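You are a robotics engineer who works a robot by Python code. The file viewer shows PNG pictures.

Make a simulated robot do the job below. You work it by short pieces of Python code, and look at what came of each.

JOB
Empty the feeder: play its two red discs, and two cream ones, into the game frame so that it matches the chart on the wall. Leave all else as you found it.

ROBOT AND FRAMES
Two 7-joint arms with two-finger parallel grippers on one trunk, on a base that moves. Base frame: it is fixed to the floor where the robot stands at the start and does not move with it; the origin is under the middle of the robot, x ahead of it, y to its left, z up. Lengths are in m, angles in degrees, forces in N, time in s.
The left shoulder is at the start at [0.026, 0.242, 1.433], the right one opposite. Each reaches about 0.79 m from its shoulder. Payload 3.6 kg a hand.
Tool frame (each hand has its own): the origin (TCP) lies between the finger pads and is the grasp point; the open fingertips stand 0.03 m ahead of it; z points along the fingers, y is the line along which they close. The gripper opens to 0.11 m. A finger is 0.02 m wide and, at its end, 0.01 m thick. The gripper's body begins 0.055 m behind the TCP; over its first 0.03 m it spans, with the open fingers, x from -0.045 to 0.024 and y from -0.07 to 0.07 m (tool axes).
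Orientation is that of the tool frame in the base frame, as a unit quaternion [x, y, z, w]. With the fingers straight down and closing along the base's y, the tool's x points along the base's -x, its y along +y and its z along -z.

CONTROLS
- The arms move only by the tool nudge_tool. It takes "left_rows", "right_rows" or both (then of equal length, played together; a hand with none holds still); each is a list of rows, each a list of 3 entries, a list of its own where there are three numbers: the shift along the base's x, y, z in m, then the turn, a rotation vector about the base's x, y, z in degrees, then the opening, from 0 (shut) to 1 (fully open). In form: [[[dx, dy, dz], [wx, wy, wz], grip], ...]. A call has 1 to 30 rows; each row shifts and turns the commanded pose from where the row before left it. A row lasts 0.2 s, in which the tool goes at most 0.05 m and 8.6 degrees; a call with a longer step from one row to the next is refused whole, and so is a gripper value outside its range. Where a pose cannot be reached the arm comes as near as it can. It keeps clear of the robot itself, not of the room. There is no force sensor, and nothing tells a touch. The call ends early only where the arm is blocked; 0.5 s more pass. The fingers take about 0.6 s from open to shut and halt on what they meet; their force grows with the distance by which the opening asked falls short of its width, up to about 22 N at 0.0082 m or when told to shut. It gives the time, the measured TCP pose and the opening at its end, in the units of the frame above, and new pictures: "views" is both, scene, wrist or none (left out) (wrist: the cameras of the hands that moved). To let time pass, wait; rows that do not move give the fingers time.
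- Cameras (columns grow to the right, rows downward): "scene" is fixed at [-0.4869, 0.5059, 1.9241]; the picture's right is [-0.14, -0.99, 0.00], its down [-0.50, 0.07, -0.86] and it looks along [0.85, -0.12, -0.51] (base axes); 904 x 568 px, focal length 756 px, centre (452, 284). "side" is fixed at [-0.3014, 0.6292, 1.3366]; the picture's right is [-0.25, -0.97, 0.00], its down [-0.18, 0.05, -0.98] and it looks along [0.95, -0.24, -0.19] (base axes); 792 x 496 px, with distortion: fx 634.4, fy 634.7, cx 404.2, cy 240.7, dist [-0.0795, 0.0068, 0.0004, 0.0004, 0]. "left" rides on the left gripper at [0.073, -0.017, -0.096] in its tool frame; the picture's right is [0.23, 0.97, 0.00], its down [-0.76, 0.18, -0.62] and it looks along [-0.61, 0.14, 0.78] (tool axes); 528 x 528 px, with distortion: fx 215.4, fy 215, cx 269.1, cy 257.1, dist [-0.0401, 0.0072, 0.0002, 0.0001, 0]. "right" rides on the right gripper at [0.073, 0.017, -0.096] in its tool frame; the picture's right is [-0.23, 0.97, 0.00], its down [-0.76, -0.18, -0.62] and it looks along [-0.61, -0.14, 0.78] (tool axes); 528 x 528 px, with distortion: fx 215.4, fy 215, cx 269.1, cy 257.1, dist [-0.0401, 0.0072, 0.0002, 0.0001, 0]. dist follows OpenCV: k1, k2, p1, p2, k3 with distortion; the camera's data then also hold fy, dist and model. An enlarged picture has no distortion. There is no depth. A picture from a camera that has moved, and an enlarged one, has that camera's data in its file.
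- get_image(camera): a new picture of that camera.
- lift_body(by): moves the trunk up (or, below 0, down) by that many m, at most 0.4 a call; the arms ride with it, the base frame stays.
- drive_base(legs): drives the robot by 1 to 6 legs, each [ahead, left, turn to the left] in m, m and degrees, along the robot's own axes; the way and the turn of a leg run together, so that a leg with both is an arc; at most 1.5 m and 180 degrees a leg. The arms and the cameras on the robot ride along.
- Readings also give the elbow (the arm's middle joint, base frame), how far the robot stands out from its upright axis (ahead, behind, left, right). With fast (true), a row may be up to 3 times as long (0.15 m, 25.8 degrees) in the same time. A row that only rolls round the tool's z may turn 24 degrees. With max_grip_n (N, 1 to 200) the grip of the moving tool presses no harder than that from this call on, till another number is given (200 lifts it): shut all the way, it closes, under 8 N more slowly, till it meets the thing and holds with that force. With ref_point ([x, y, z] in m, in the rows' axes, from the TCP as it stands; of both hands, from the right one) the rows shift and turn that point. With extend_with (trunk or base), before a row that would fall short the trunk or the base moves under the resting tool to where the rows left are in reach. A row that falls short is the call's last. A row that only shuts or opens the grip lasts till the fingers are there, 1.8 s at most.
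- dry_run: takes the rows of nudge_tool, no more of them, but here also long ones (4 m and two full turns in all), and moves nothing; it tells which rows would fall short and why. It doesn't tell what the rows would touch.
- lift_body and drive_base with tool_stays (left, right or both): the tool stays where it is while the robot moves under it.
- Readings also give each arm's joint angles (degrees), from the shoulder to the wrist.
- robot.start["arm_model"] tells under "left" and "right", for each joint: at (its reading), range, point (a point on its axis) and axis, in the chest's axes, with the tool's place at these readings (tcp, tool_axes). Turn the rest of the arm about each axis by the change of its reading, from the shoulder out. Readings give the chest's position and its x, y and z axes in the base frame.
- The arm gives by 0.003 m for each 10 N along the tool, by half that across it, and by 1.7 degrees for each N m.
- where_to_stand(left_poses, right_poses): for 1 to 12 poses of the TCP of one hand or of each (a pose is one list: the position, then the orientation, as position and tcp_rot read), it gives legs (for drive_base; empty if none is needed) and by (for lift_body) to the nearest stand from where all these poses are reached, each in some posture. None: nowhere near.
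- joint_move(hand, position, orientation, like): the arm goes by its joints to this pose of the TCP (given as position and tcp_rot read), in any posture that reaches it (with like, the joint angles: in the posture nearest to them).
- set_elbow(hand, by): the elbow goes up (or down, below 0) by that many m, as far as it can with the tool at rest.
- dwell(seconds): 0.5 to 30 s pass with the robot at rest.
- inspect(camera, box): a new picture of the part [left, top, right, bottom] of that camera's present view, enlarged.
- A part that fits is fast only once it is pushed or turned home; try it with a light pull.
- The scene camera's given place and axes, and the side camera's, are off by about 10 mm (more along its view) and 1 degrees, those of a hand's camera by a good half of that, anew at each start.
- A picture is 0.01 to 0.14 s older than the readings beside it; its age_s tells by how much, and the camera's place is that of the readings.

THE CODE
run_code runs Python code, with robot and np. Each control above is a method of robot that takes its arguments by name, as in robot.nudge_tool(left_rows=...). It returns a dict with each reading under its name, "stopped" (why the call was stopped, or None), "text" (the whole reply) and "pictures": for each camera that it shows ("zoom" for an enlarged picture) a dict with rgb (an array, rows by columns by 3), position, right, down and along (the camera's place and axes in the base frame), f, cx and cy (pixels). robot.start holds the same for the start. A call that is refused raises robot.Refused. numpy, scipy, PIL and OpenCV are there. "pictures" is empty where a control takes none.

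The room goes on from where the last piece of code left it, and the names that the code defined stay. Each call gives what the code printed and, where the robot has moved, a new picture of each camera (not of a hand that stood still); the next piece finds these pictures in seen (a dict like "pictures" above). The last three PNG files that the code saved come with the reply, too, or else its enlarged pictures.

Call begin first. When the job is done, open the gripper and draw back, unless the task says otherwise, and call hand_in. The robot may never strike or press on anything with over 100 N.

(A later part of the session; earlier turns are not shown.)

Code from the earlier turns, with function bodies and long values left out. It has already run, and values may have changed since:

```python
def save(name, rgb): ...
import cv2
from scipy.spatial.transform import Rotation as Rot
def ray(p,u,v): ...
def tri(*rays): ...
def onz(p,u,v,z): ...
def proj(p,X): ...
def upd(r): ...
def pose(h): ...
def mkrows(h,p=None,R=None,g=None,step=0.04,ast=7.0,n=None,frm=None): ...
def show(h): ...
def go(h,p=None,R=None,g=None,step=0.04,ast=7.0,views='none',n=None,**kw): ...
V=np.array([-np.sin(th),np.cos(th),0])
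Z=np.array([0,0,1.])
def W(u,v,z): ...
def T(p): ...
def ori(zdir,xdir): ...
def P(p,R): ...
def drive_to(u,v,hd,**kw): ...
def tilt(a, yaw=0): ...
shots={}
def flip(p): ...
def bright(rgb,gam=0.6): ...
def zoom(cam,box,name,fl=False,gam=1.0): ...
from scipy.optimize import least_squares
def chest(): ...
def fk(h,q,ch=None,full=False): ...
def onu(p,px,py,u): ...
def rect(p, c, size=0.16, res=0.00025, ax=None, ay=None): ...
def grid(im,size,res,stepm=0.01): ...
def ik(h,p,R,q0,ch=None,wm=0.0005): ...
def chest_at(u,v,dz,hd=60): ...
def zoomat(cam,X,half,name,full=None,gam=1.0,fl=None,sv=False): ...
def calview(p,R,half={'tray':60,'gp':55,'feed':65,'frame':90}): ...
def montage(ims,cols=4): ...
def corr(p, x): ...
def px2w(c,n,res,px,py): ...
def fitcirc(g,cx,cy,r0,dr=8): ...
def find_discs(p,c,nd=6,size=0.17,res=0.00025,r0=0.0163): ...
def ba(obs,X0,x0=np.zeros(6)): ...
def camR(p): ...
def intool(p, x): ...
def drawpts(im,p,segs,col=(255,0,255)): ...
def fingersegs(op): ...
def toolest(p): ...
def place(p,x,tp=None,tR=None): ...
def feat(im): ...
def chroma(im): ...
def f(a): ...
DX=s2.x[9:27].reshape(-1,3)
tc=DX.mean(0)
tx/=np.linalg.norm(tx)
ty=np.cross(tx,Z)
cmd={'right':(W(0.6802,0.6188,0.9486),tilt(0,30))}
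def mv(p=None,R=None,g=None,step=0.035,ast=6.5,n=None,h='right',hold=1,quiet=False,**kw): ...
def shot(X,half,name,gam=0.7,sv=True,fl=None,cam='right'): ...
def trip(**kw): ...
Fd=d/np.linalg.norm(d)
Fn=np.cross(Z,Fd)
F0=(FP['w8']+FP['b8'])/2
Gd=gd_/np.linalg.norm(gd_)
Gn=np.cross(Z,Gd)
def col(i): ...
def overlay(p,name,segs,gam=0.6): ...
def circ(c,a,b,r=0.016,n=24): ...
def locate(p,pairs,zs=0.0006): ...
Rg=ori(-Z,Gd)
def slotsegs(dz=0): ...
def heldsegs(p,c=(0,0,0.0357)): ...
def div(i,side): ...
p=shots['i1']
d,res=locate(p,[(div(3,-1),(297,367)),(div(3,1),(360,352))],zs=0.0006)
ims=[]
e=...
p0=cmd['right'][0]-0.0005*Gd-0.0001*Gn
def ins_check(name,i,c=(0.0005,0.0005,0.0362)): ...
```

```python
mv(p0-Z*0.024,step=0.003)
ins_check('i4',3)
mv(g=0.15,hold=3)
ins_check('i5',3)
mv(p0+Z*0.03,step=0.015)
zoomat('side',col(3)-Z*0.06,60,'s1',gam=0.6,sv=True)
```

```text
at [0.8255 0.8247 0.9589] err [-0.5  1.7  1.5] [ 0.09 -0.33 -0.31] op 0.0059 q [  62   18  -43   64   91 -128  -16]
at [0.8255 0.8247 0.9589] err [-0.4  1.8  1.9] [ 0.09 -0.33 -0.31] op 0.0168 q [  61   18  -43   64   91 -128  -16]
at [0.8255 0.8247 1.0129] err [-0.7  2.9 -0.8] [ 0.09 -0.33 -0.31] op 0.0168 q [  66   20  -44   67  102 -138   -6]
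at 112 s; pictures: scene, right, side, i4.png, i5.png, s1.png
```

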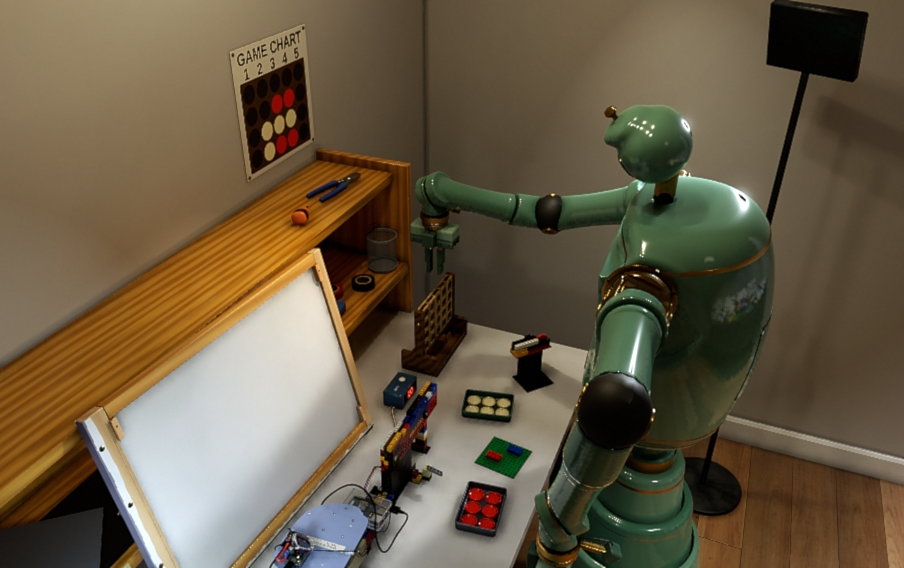

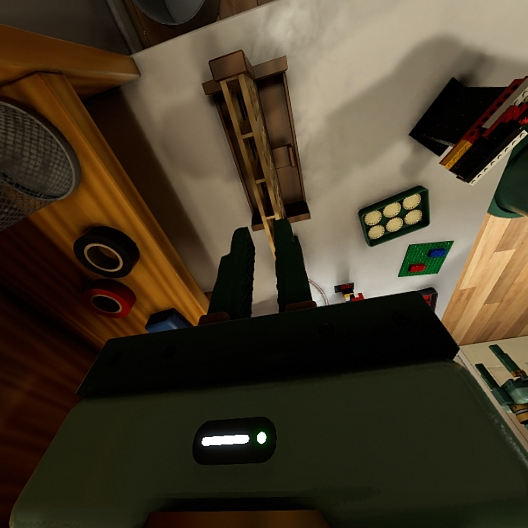

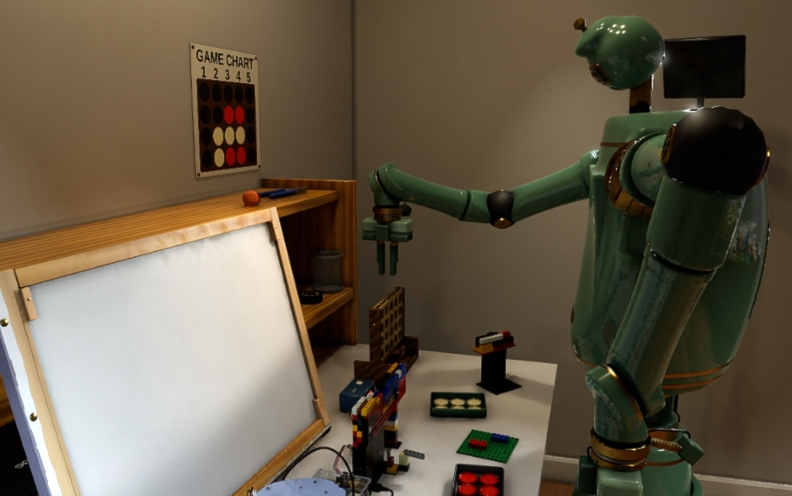

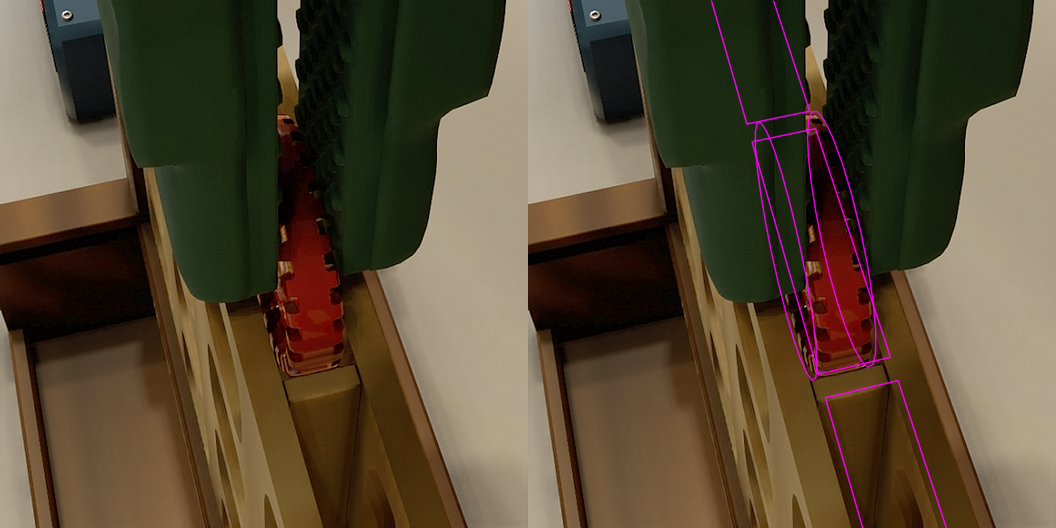

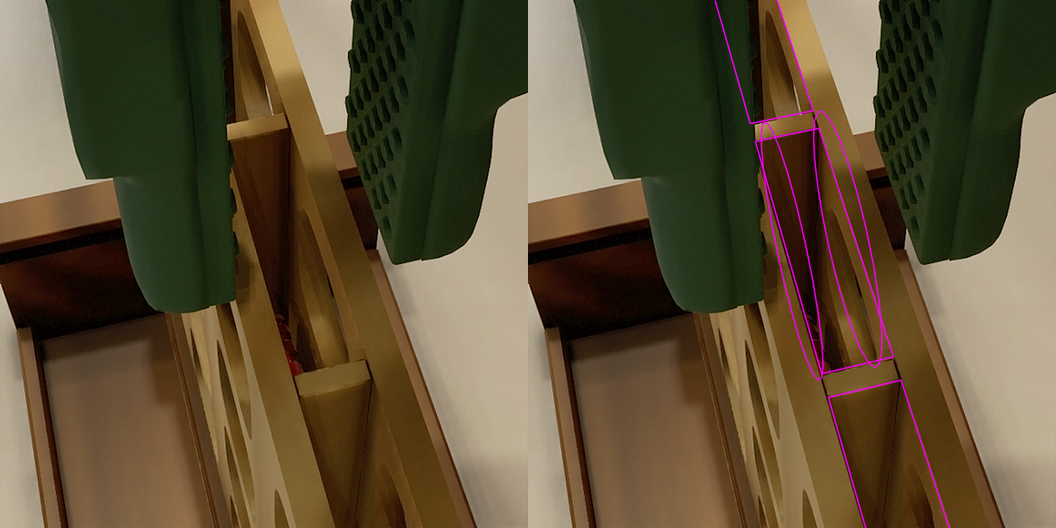

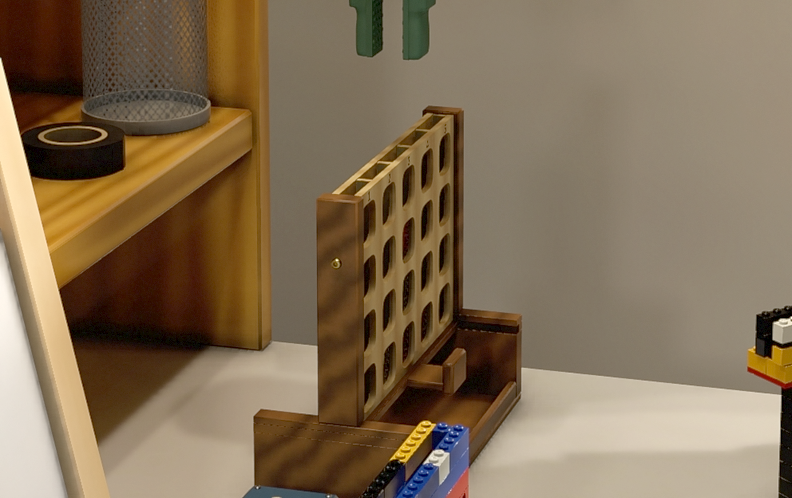

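```python
Rt_=Rot.from_euler('z',-1.35,degrees=True);TA=Rt_.apply(ty);TB=Rt_.apply(tx);TC=tc.copy();TC[2]=0
def TW(p,q,z): return TC+(p-39.5)/1000*TA+(q-56.5)/1000*TB+Z*z
def TP(X): return np.array([(X-TC)@TA*1000+39.5,(X-TC)@TB*1000+56.5])
yawT=np.degrees(np.arctan2(-T(TB)[0],T(TB)[1]));print(yawT,[np.round(TP(x),1) for x in DX])
Rp=tilt(0,yawT+45)
mv(W(0.76,0.72,1.0),tilt(0,70),0.0)
mv(W(0.64,0.63,0.93),Rp)
LOOK=TW(39.5,56.5,0.86)-0.045*Rp.apply([1,0,0])
mv(LOOK,Rp)
def traysegs(z=0.760):
    k=[TW(a,b,z) for a,b in[(0,0),(79,0),(79,113),(0,113),(0,0)]];return list(zip(k[:-1],k[1:]))
def survey(name,nd=6,extra=[]):
    p=shot(TW(39.5,56.5,0.75),95,name,sv=False)
    ds=find_discs(p,TW(39.5,56.5,0.7493),nd=nd,size=0.14,r0=0.016);ds.sort(key=lambda d:(round(TP(d[0])[0]/40-0.5),TP(d[0])[1]))
    for d in ds: print(np.round(TP(d[0]),1),round(d[1]*1000,1),round(d[2]*1000,2))
    ims=[]
    for z in(0.7493,0.760):
        c=TW(39.5,56.5,z);im=bright(rect(p,c,0.14,0.00025,TA,TB),0.65).copy();n=im.shape[0]
        def px(X): return (int(round(((X-c)@TA/0.00025+(n-1)/2)*16)),int(round((-(X-c)@TB/0.00025+(n-1)/2)*16)))
        for a,b in traysegs()+extra: cv2.line(im,px(np.array(a)),px(np.array(b)),(255,0,255),1,cv2.LINE_AA,4)
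        if z<0.755:
            for d in ds: cv2.circle(im,px(d[0]),int(d[1]/0.00025*16),(0,255,255),1,cv2.LINE_AA,4)
        ims.append(im)
    save(name+'.png',np.hstack(ims));print('tp-cmd',np.round(T(p['tp']-cmd['right'][0])*1000,1));return ds
ds=survey('t1')
```

```text
12.393947816438468 [array([20.6, 92.1]), array([56.7, 91.9]), array([21.5, 56.6]), array([57.5, 56.4]), array([22.4, 21.1]), array([58.3, 20.9])]
at [0.76 0.72 1.  ] err [ 0.6 -0.6  1.5] [-0.21 -0.25 -0.16] op 0.0 q [  62   28  -58   98  114 -137   40]
at [0.64 0.63 0.93] err [-1.   3.5 -0.3] [-0.24 -0.34 -0.07] op 0.0 q [  56   14  -71  101  100 -130   66]
at [0.6173 0.6432 0.86  ] err [-2.   0.1  2.8] [-0.23 -0.22  0.09] op 0.0 q [  48    8  -69   87   84 -120   52]
[21.7 21.4] 15.9 0.13
[20.7 56.8] 16.1 0.06
[19.8 92.4] 16.1 0.08
[57.5 21.3] 15.9 0.06
[56.6 56.7] 16.0 0.06
[55.8 92.2] 16.0 0.11
tp-cmd [-2.5  0.7  2.4]
at 116 s; pictures: scene, right, side, t1.png
```

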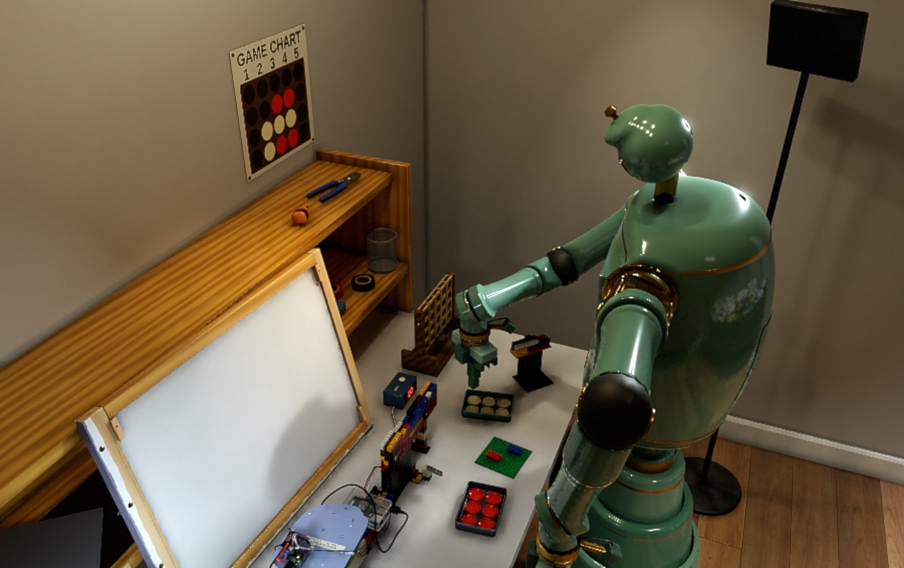

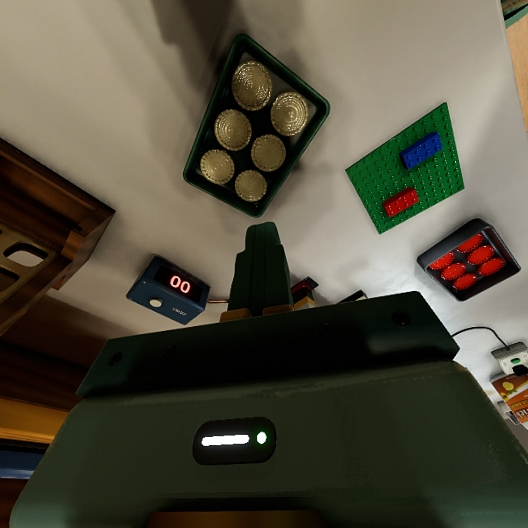

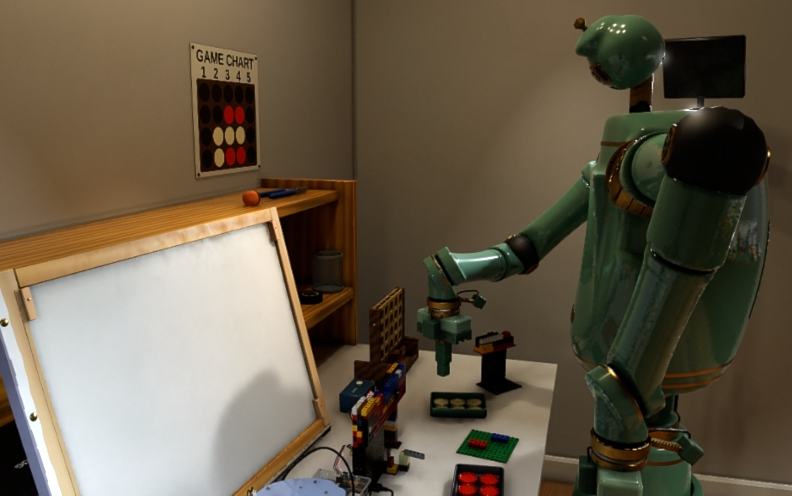

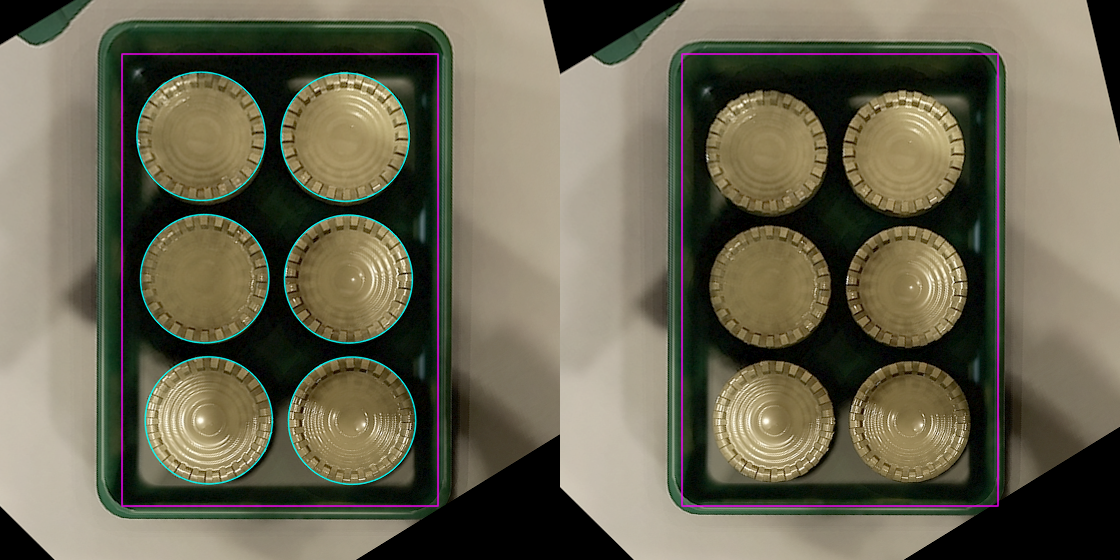

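```python
def est():
    f=robot.get_image(camera='right')['pictures']['right'];f['tool']=pose('right');tp,tR=toolest(f);return tp,tR
def offs(n=3):
    # average true-cmd over a few tiny wiggles
    es=[]
    for i in range(n):
        if i: upd(robot.dwell(seconds=0.5))
        es.append(est()[0]-cmd['right'][0])
    return np.array(es)
mv(TW(57.5,56.4,0.81),Rp,step=0.02)
mv(TW(57.5,56.4,0.79),Rp,step=0.005)
print(np.array([T(e) for e in offs()])*1000)
p=shot(TW(50,56,0.75),70,'d1',sv=False)
segs=traysegs()
for x in DX: segs+=circ(x,TA,TB)
overlay(p,'a.png',segs)
zoomat('scene',TW(39.5,56.5,0.77),47,'s1',gam=0.7,sv=True)
```

```text
at [0.6729 0.6228 0.81  ] err [-2.3 -0.  -0.1] [-0.23 -0.11  0.09] op 0.0 q [  41   17  -69   92   75 -111   44]
at [0.6729 0.6228 0.79  ] err [-1.1  0.7  1.4] [-0.23 -0.11  0.09] op 0.0 q [  40   16  -70   89   72 -107   41]
[[-1.1165  1.0924  0.4477]
 [-1.0696  1.1933  0.7099]
 [-1.0295  1.2288  0.7078]]
at 119 s; pictures: scene, right, side, a.png, s1.png
```

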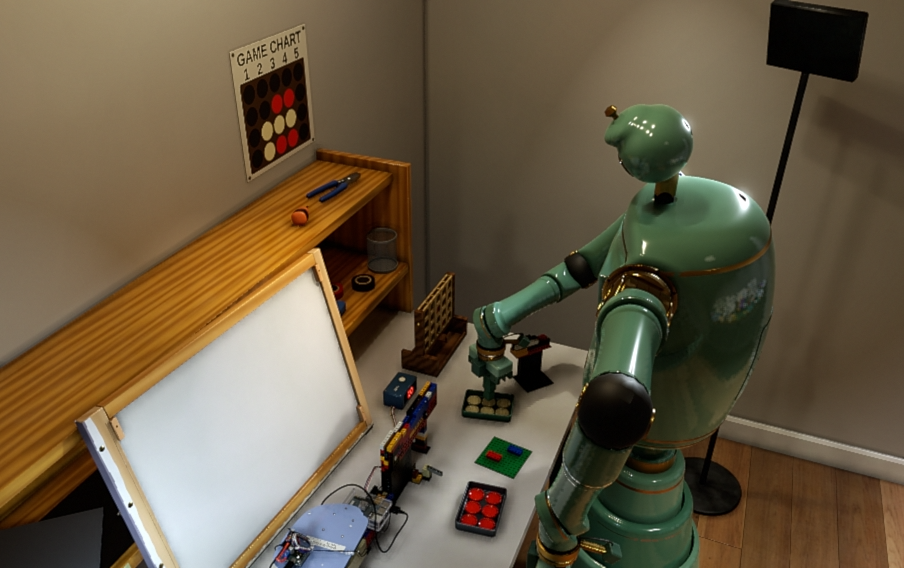

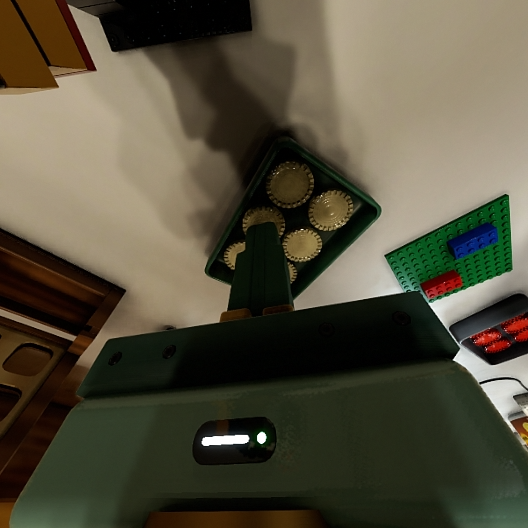

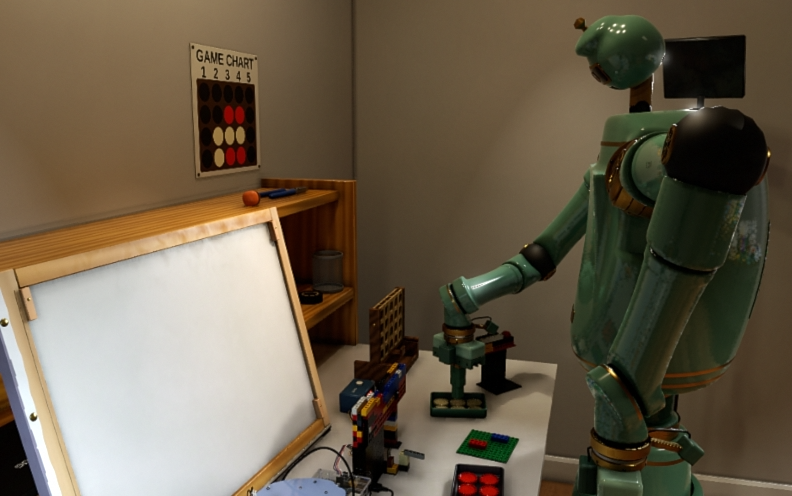

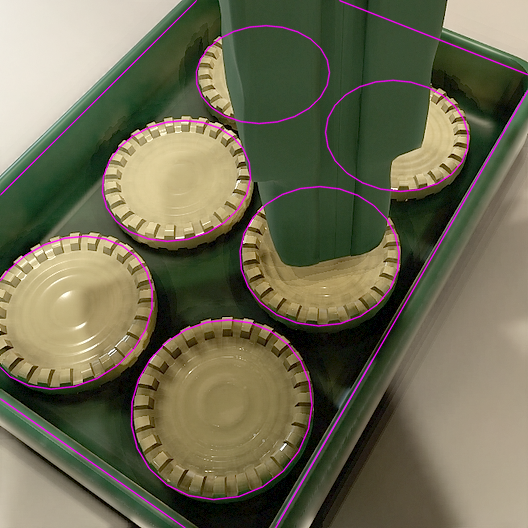

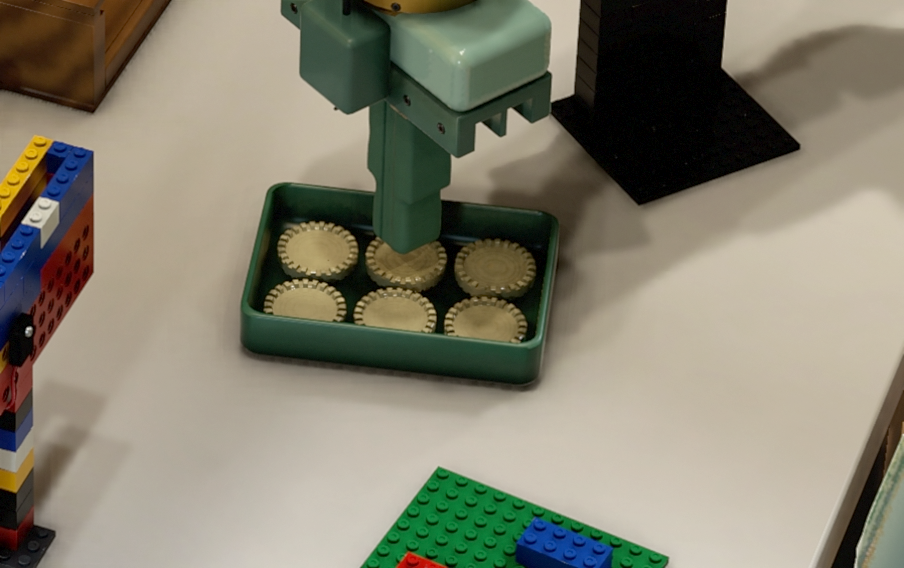

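```python
zoomat('scene',W(0.73,0.58,0.87),55,'s1',gam=0.6,sv=True)
zoomat('side',W(0.73,0.58,0.87),55,'s2',gam=0.6,sv=True)
```

```text
at 119 s; pictures: s1.png, s2.png
```

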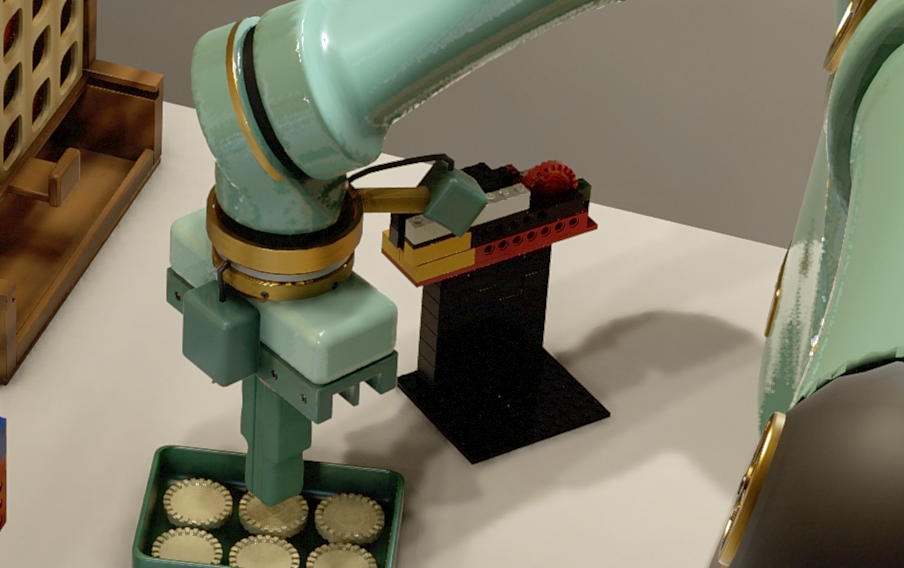

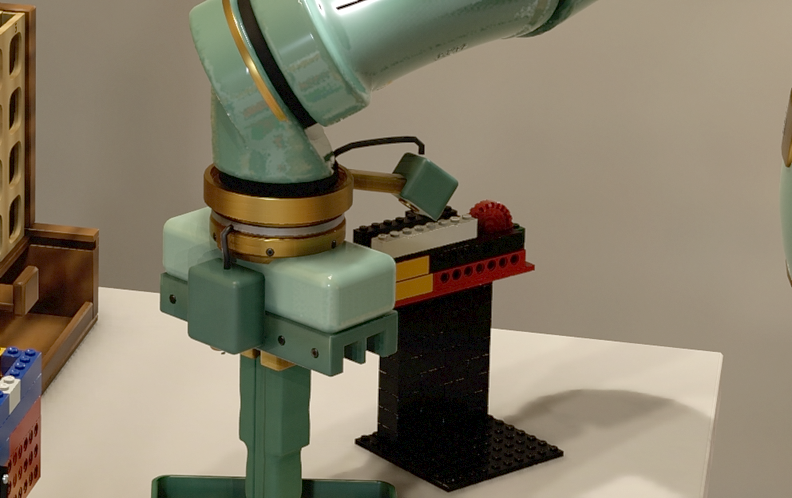

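```python
def fdist(X):
    X=np.atleast_2d(X)-F0;s=X@Fd;n=X@Fn;z=X[:,2]+F0[2]
    ds=np.maximum(np.maximum(-0.063-s,s-0.048),0);dn=np.maximum(np.maximum(-0.013-n,n-0.021),0);dz=np.maximum(z-0.868,0)
    return np.sqrt(ds**2+dn**2+dz**2)
def handclear(p,R):
    g=np.array([(x,y,z) for x in np.linspace(-0.024,0.024,5) for y in np.linspace(-0.062,0.062,11) for z in(-0.055,-0.08,-0.1)])
    return min(fdist(p+R.apply(g)).min(),fdist(p+R.apply([0.085,0.02,-0.108]))[0]-0.022)
for yaw in(12,25,35,45,57,-33,-50):
    print(yaw,[round(handclear(TW(a,b,0.778),tilt(0,yaw))*1000) for a,b in[(62,62),(62,18),(25,31)]])
```

```text
12 [29, 4, 41]
25 [38, 3, 41]
35 [40, 11, 46]
45 [27, 21, 54]
57 [11, 32, 56]
-33 [25, 13, 43]
-50 [21, 29, 56]
at 119 s; pictures: none, as the robot has not moved
```

```python
OFF=W(-0.001,0.001,0.0007)
def drag(a,b,yaw,zc=0.7787,name='dg'):
    R=tilt(0,yaw)
    mv(TW(*a,0.80)-OFF,R,step=0.02,quiet=True)
    mv(TW(*a,zc+0.004)-OFF,R,step=0.006)
    mv(TW(*a,zc)-OFF,R,step=0.001)
    mv(TW(*b,zc)-OFF,R,step=0.001)
    shot(TW(*b,0.75),70,name,sv=True)
    mv(TW(*b,0.80)-OFF,R,step=0.007,quiet=True)
def look(name,nd=6,extra=[]):
    mv(np.r_[cmd['right'][0][:2],0.83],quiet=True);mv(LOOK,Rp,quiet=True);return survey(name,nd,extra)
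drag((57.5,56.4),(62,62),40)
ds=look('t2')
```

```text
at [0.6739 0.6218 0.782 ] err [0.9 1.3 0.8] [-0.25 -0.07 -0.02] op 0.0 q [  38   16  -68   88   70 -107   56]
at [0.6739 0.6218 0.778 ] err [-1.   2.7  2. ] [-0.23  0.04 -0.02] op 0.0 q [  38   16  -68   87   69 -106   55]
at [0.677  0.6282 0.778 ] err [0.6 1.9 2.4] [-0.23  0.04 -0.02] op 0.0 q [  38   16  -67   86   70 -106   54]
[27.7 25.6] 15.9 0.11
[26.8 61. ] 16.0 0.06
[26.  96.5] 16.0 0.09
[63.6 25.5] 15.9 0.05
[63.4 61.8] 16.0 0.06
[61.9 96.3] 16.0 0.11
tp-cmd [ 1.3  1.  -1.1]
at 128 s; pictures: scene, right, side, dg.png, t2.png
```

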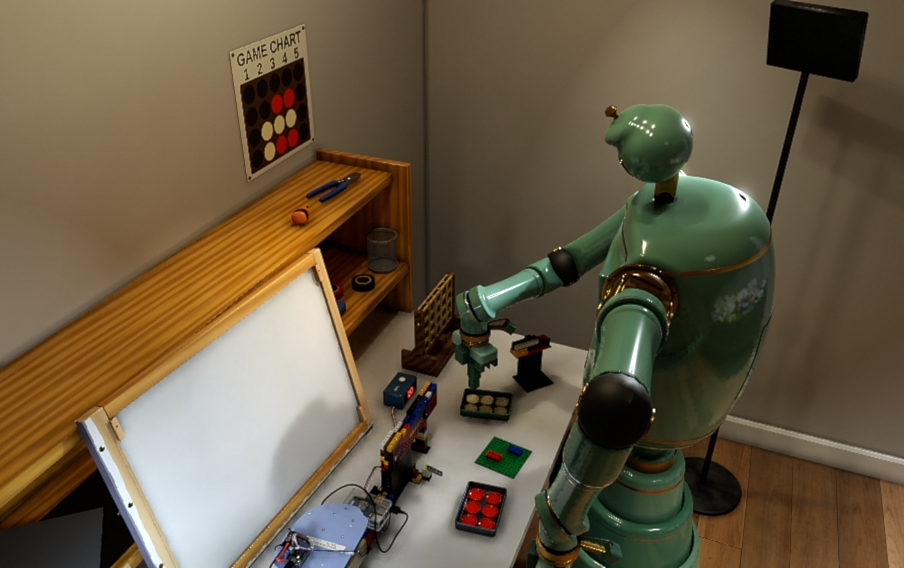

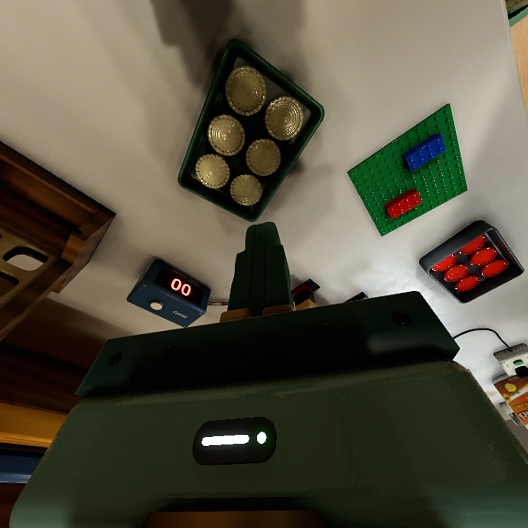

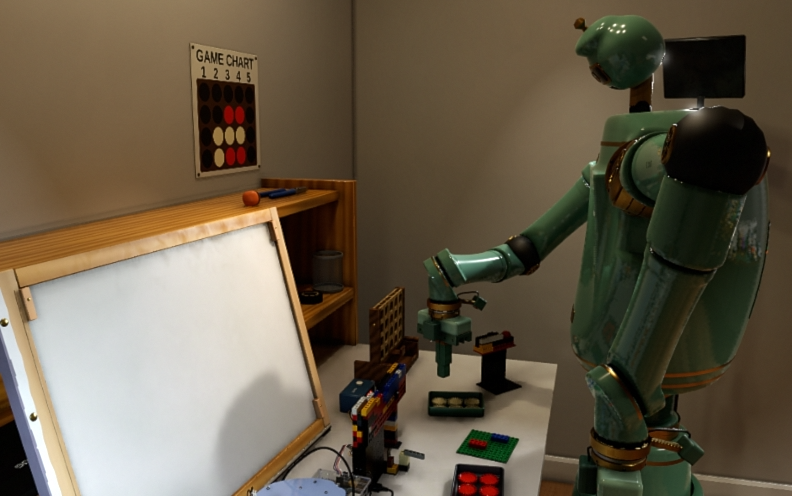

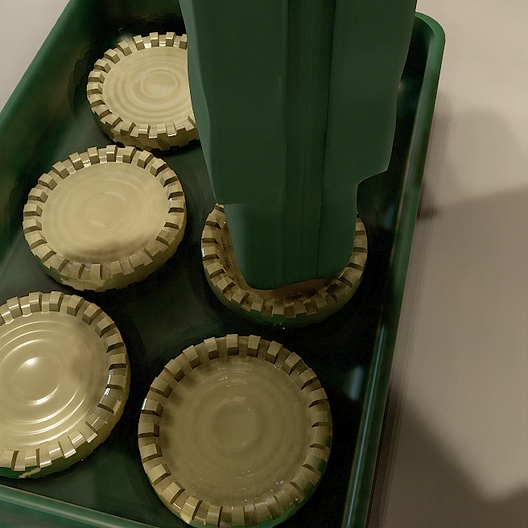

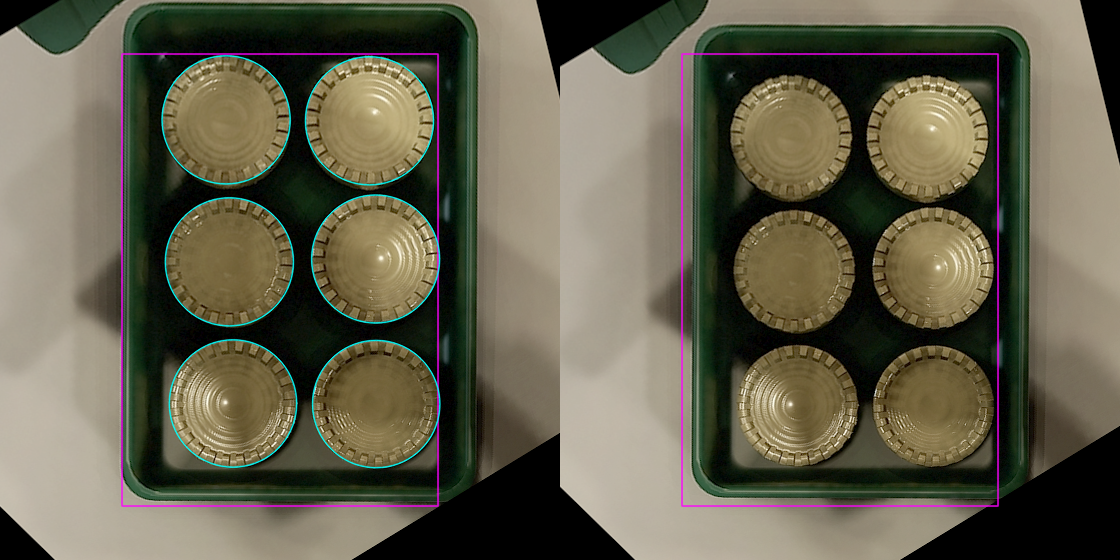

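```python
TC0,TA0,TB0=TC.copy(),TA.copy(),TB.copy()
def fit_tray(p,dr=0.009):
    global TC,TA,TB
    for it in range(2):
        c=TW(39.5,56.5,0.760);res=0.00025;im=rect(p,c,0.16,res,TA,TB).astype(np.float32);n=im.shape[0];m=(n-1)/2
        g=cv2.GaussianBlur(np.log(im[...,0]+8)-0.6*np.log(im[...,1]+8),(0,0),1.0);pts=[];k=int(dr/res)
        for ax,sg,half,ln in[(0,-1,42.2,48),(0,1,42.2,48),(1,-1,59,30),(1,1,59,30)]:
            for t in np.linspace(-ln,ln,25):
                rr=half*4+np.arange(-min(k,14) if it else -k,k+1.)
                X=(m+sg*rr if ax==0 else m+t*4+0*rr);Y=(m-t*4+0*rr if ax==0 else m-sg*rr)
                pr=cv2.remap(g,X[None].astype(np.float32),Y[None].astype(np.float32),cv2.INTER_LINEAR)[0];d=pr[2:]-pr[:-2];j=d.argmax()+1
                pts.append((ax,sg,half,(X[j]-m)/4,-(Y[j]-m)/4))
        pts=np.array(pts)
        def f(a):
            cs,sn=np.cos(a[2]),np.sin(a[2]);x=pts[:,3]-a[0];y=pts[:,4]-a[1];xx=cs*x+sn*y;yy=-sn*x+cs*y
            return np.where(pts[:,0]==0,xx,yy)*pts[:,1]-pts[:,2]*a[3]
        s=least_squares(f,[0,0,0,1],loss='cauchy',f_scale=0.3);a=s.x
        TC=TC+(a[0]*TA+a[1]*TB)/1000;R=Rot.from_euler('z',a[2]);TA=R.apply(TA);TB=R.apply(TB);dr=0.003
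    print('tray shift from start',np.round(T(TC-TC0)*1000,1),'turn',round(float(np.degrees(np.arcsin(np.cross(TA0,TA)[2]))),2),'scale',round(a[3],4),'res',round(float(np.median(abs(s.fun))),2))
_survey=survey
def survey(name,nd=6,extra=[]):
    p=shot(TW(39.5,56.5,0.75),105,name,sv=False);fit_tray(p);return _survey(name,nd,extra)
ds=survey('t2')
def rect_dist(P_,c,n,l,hn,hl):
    d=P_-c;return np.hypot(max(abs(d@n)-hn,0),max(abs(d@l)-hl,0))
def clearance(Dp,i,phi,o,c=1.5):
    n=np.array([np.cos(np.radians(phi)),np.sin(np.radians(phi))]);l=np.array([n[1],-n[0]]);m=1e9
    for s in(1,-1):
        fc=Dp[i]+s*(16+c+5)*n+o*l
        for j in range(len(Dp)):
            if j!=i: m=min(m,rect_dist(Dp[j],fc,n,l,5,10)-16)
        for a in(1,-1):
            for b in(1,-1):
                k=fc+5*a*n+10*b*l;m=min(m,k[0],79-k[0],k[1],113-k[1])
    return m
def best(Dp,i,os=(0,2,4),phis=range(0,180,2)):
    for o in os:
        r=max((clearance(Dp,i,ph,o),ph) for ph in phis);print('o',o,'clear',round(r[0],1),'phi',r[1])
best(np.array([(27.6,31),(18,62),(20,94.5),(58.5,21),(60.5,64.4),(56,96.5)]),0)
```

```text
tray shift from start [4.1 5.5 0. ] turn -0.32 scale 0.9993 res 0.06
[22.7 21. ] 15.9 0.12
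[21.6 56.4] 16.0 0.07
[20.6 91.9] 16.0 0.12
[58.5 21.1] 15.9 0.06
[58.2 57.4] 16.0 0.07
[56.5 91.9] 16.0 0.11
tp-cmd [ 1.3  1.  -1.1]
o 0 clear 1.8 phi 48
o 2 clear 2.2 phi 50
o 4 clear 0.9 phi 50
at 128 s; pictures: t2.png
```

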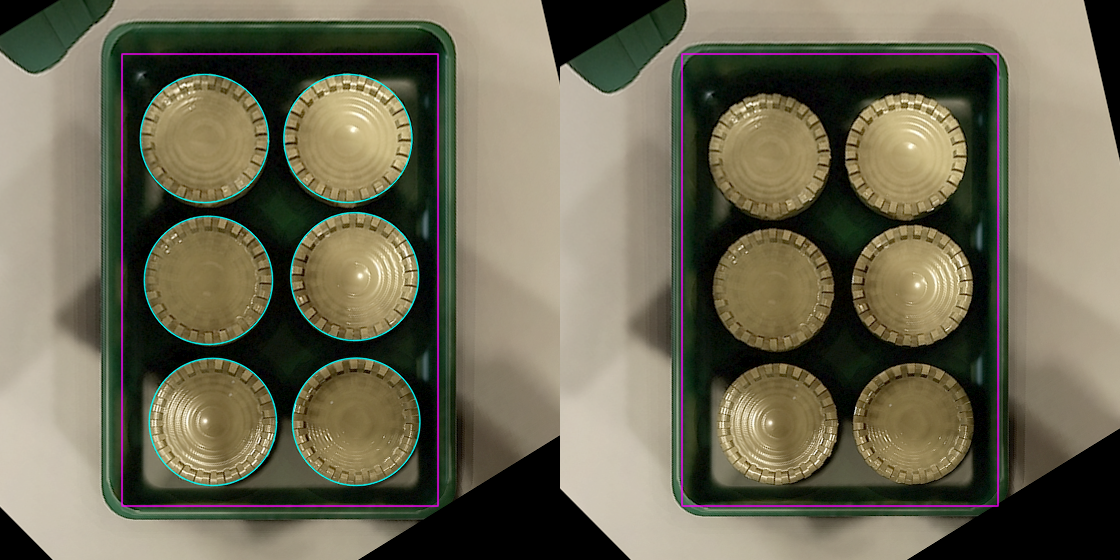

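```python
def brace_pose(C,phi,face2,tl=0,zt=0.7502-0.0009,f1=5.0):
    n=np.array([np.cos(np.radians(phi)),np.sin(np.radians(phi))]);N=n[0]*TA+n[1]*TB
    yaw=np.degrees(np.arctan2(T(N)[1],T(N)[0]));R=tilt(tl,yaw)
    mid=np.array(C)+n*(f1+face2)/2;tip=TW(*mid,zt+0.01*abs(np.sin(np.radians(tl))))
    return tip-R.apply([0,0,0.03]),R,(face2-f1)/1000
for tl in(0,-4,-8):
    p,R,w=brace_pose((58.2,57.4),68,65,tl);print(tl,T(p),w,handclear(p,R))
p,R,w=brace_pose((22.7,21),58,113,0,f1=8);print(T(p),w,handclear(p,R))
bp,bR,bw=brace_pose((58.2,57.4),68,65,-4)
mv(np.r_[bp[:2],0.86]-OFF,bR,bw/0.11)
mv(bp+Z*0.02-OFF,bR,step=0.015)
q=shot(TW(65,85,0.755),80,'b1',sv=False);overlay(q,'a.png',traysegs()+circ(TW(58.2,57.4,0.7493),TA,TB))
zoomat('scene',W(0.70,0.64,0.82),70,'s1',gam=0.6,sv=True)
```

```text
0 [0.6835 0.6638 0.7793] 0.06 0.0053450525729132545
-4 [0.6814 0.6642 0.7799] 0.06 0.015417572656087432
-8 [0.6794 0.6645 0.7804] 0.06 0.025667177643753147
[0.671  0.6432 0.7793] 0.105 0.0004956988690203099
at [0.6824 0.6632 0.8593] err [0.2 1.5 1.2] [-0.11 -0.05 -0.36] op 0.0598 q [  48   16  -67   90   87 -123   26]
at [0.6824 0.6632 0.7992] err [0.4 1.4 1.3] [-0.2  -0.29  0.15] op 0.0598 q [  44   13  -68   80   75 -111   15]
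at 131 s; pictures: scene, right, side, a.png, s1.png
```

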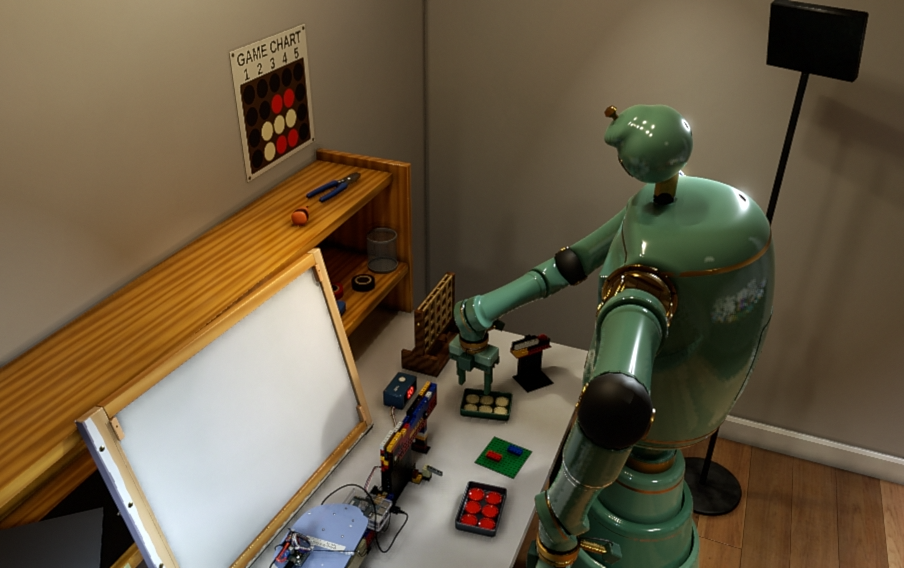

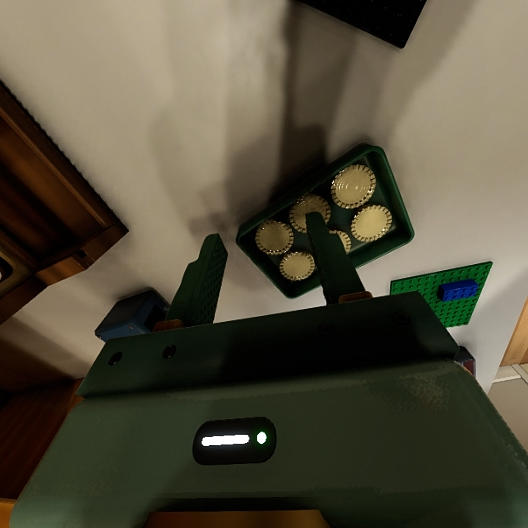

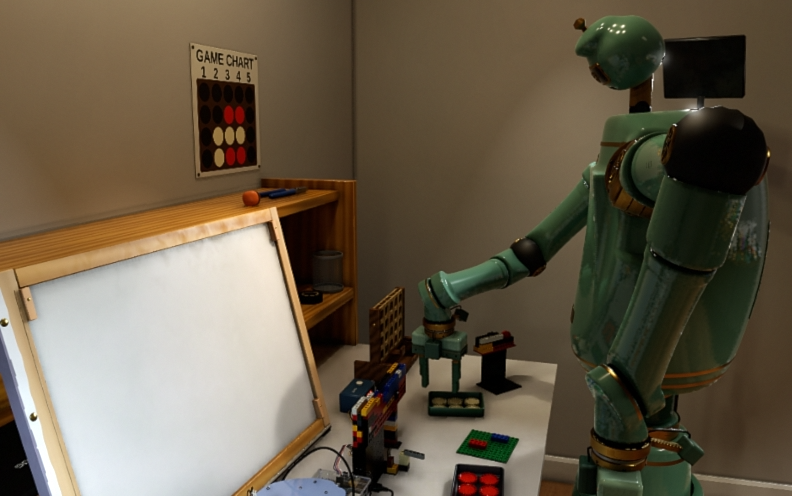

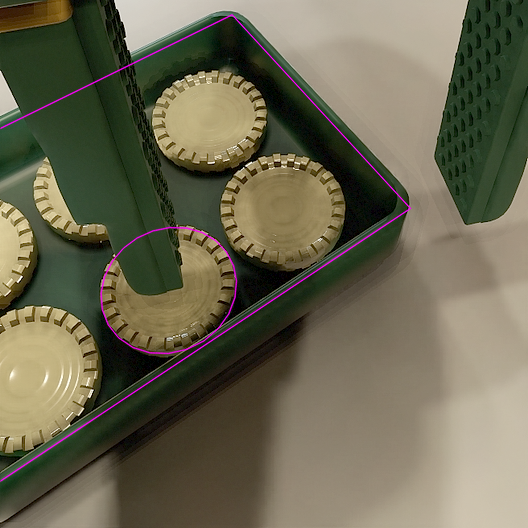

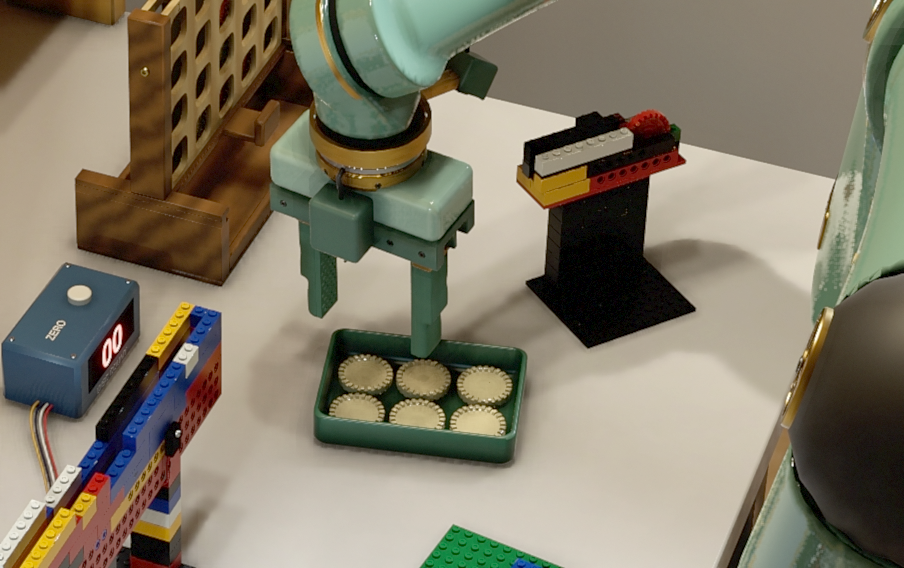

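```python
OFF=W(-0.0003,0.0012,0.0009)
def brace_do(bp,bR,bw,dw,name):
    mv(bp+Z*0.004-OFF,bR,step=0.005)
    mv(bp-OFF,bR,step=0.001)
    shot(bp-Z*0.03,85,name+'a',sv=False)
    mv(g=(bw-dw)/0.11,hold=3,max_grip_n=7)
    shot(bp-Z*0.03,85,name+'b',sv=False)
    save(name+'.png',np.hstack([bright(shots[name+k]['rgb'],0.7) for k in 'ab']))
    mv(bp+Z*0.003-OFF,bR,step=0.001,quiet=True)
    mv(bp+Z*0.025-OFF,bR,step=0.006,quiet=True)
brace_do(bp,bR,bw,0.012,'b2')
mv(np.r_[cmd['right'][0][:2],0.86],g=0.0,quiet=True);mv(LOOK,Rp,quiet=True)
ds=survey('t3')
```

```text
at [0.6817 0.663  0.783 ] err [0.2 1.1 0.1] [-0.2  -0.29  0.15] op 0.0598 q [  44   12  -69   77   72 -107   12]
at [0.6817 0.663  0.779 ] err [ 2.  -0.   1.8] [-0.22 -0.17  0.15] op 0.0599 q [  44   12  -69   76   72 -106   12]
at [0.6817 0.663  0.779 ] err [1.8 0.3 1.8] [-0.55 -0.23  0.14] op 0.049 q [  44   12  -68   76   72 -106   11]
tray shift from start [1.3 0.8 0. ] turn -1.53 scale 1.0015 res 0.11
[22.7 20.5] 15.9 0.12
[21.5 55.9] 16.0 0.06
[20.6 91.4] 16.1 0.12
[58.4 20.6] 15.9 0.06
[62.  63.8] 16.0 0.07
[56.2 96.4] 16.0 0.13
tp-cmd [-2.1  1.4  0.4]
at 142 s; pictures: scene, right, side, b2.png, t3.png
```

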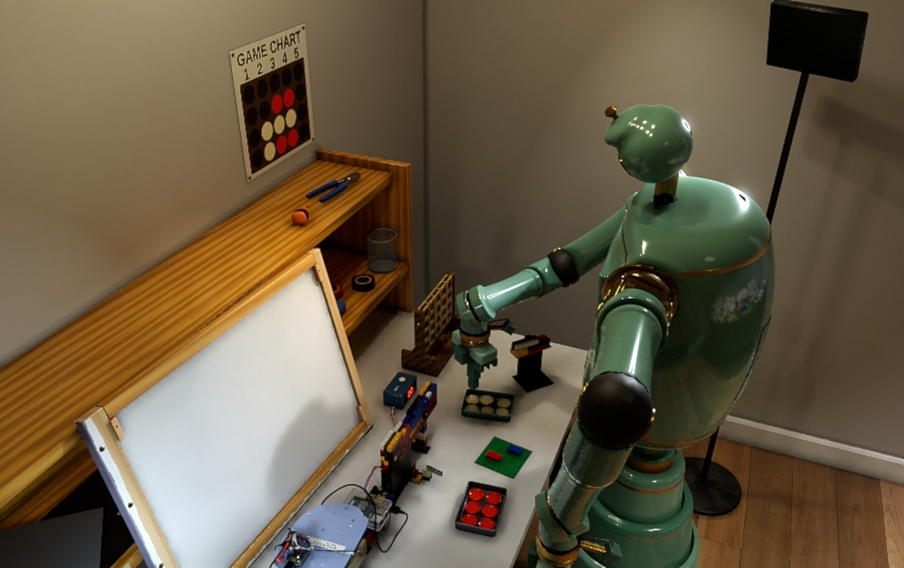

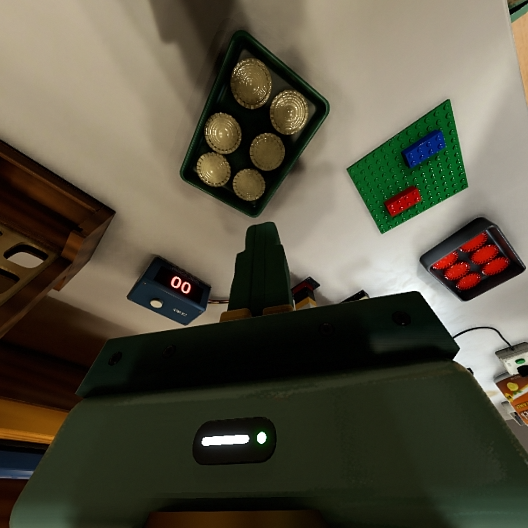

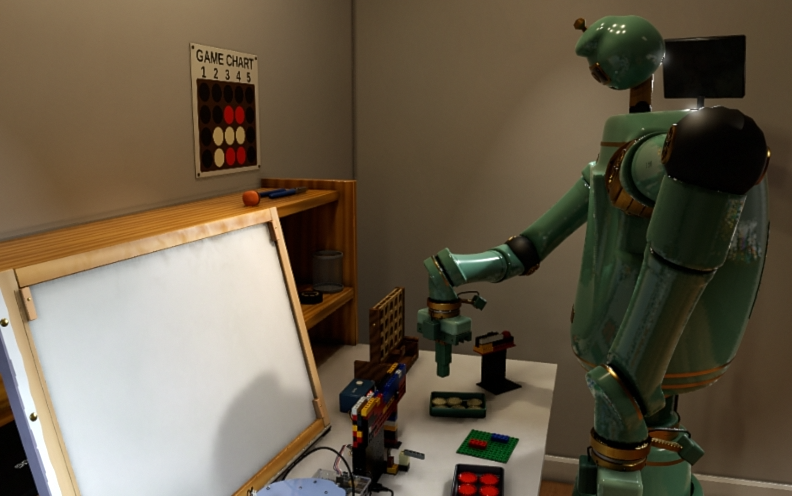

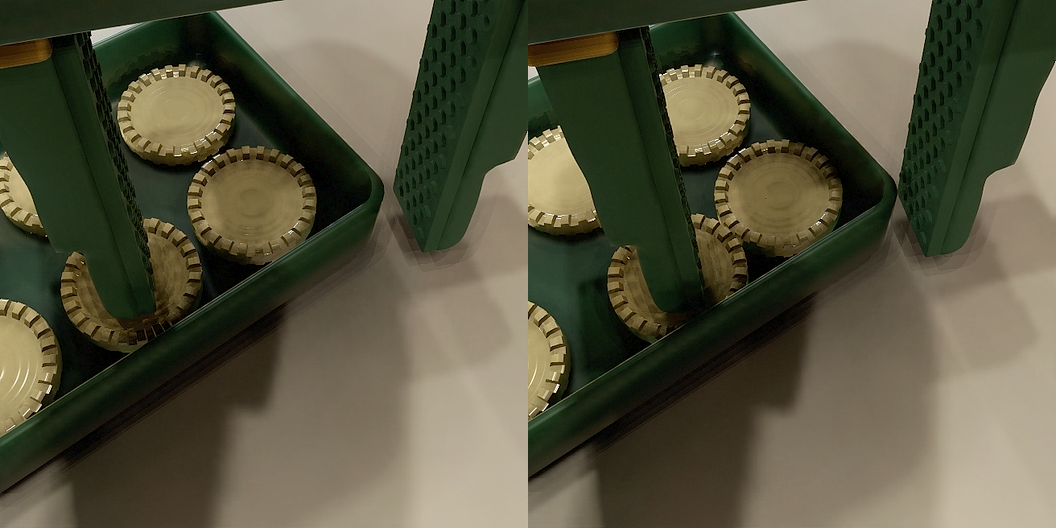

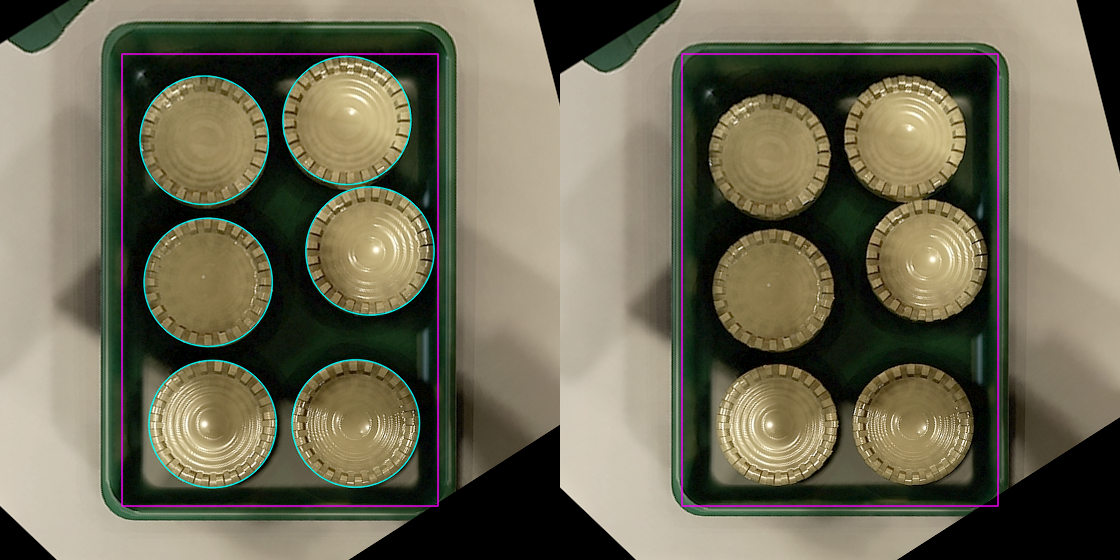

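```python
bp,bR,bw=brace_pose((22.7,20.5),62,112.5,-8,f1=7);print(T(bp),bw,handclear(bp,bR))
mv(np.r_[bp[:2],0.86]-OFF,bR,bw/0.11)
mv(bp+Z*0.02-OFF,bR,step=0.015)
q=shot(TW(50,65,0.755),120,'b1',sv=False);overlay(q,'a.png',traysegs()+circ(TW(22.7,20.5,0.7493),TA,TB))
brace_do(bp,bR,bw,0.0163,'b2')
mv(np.r_[cmd['right'][0][:2],0.86],g=0.0,quiet=True);mv(LOOK,Rp,quiet=True)
ds=survey('t4');Dp=np.array([TP(d[0]) for d in ds]);best(Dp,0,os=(0,1,2,3,4))
```

```text
[0.6605 0.6396 0.7804] 0.1055 0.02449337251065279
at [0.6608 0.6384 0.8591] err [-1.5  1.2  2.2] [ 0.15 -0.34 -0.12] op 0.1057 q [  49   11  -71   89   91 -130   42]
at [0.6608 0.6384 0.7995] err [1.7 0.4 2.3] [ 0.15 -0.34 -0.12] op 0.1057 q [  44    9  -71   80   78 -118   31]
at [0.6608 0.6384 0.7835] err [-0.2  1.4  1.6] [ 0.15 -0.34 -0.12] op 0.1057 q [  44    8  -72   77   75 -113   27]
at [0.6608 0.6384 0.7795] err [-0.4  0.3  2.5] [ 0.   -0.12 -0.03] op 0.1056 q [  43    8  -72   76   74 -113   27]
at [0.6608 0.6384 0.7795] err [-0.2  0.9  2.5] [-0.11 -0.14 -0.04] op 0.0907 q [  43    8  -72   76   74 -113   27]
tray shift from start [-2.8 -6.7  0. ] turn -2.81 scale 1.0008 res 0.09
[30.8 31. ] 16.0 0.06
[23.2 62.5] 16.0 0.11
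[21.6 94.6] 16.0 0.12
[61.8 22.3] 15.9 0.06
[63.  64.9] 16.0 0.06
[57.2 96.5] 16.0 0.12
tp-cmd [-0.8  1.2  0.4]
o 0 clear 1.8 phi 44
o 1 clear 1.7 phi 48
o 2 clear 1.8 phi 50
o 3 clear 1.3 phi 52
o 4 clear 0.6 phi 52
at 157 s; pictures: scene, right, side, a.png, b2.png, t4.png
```

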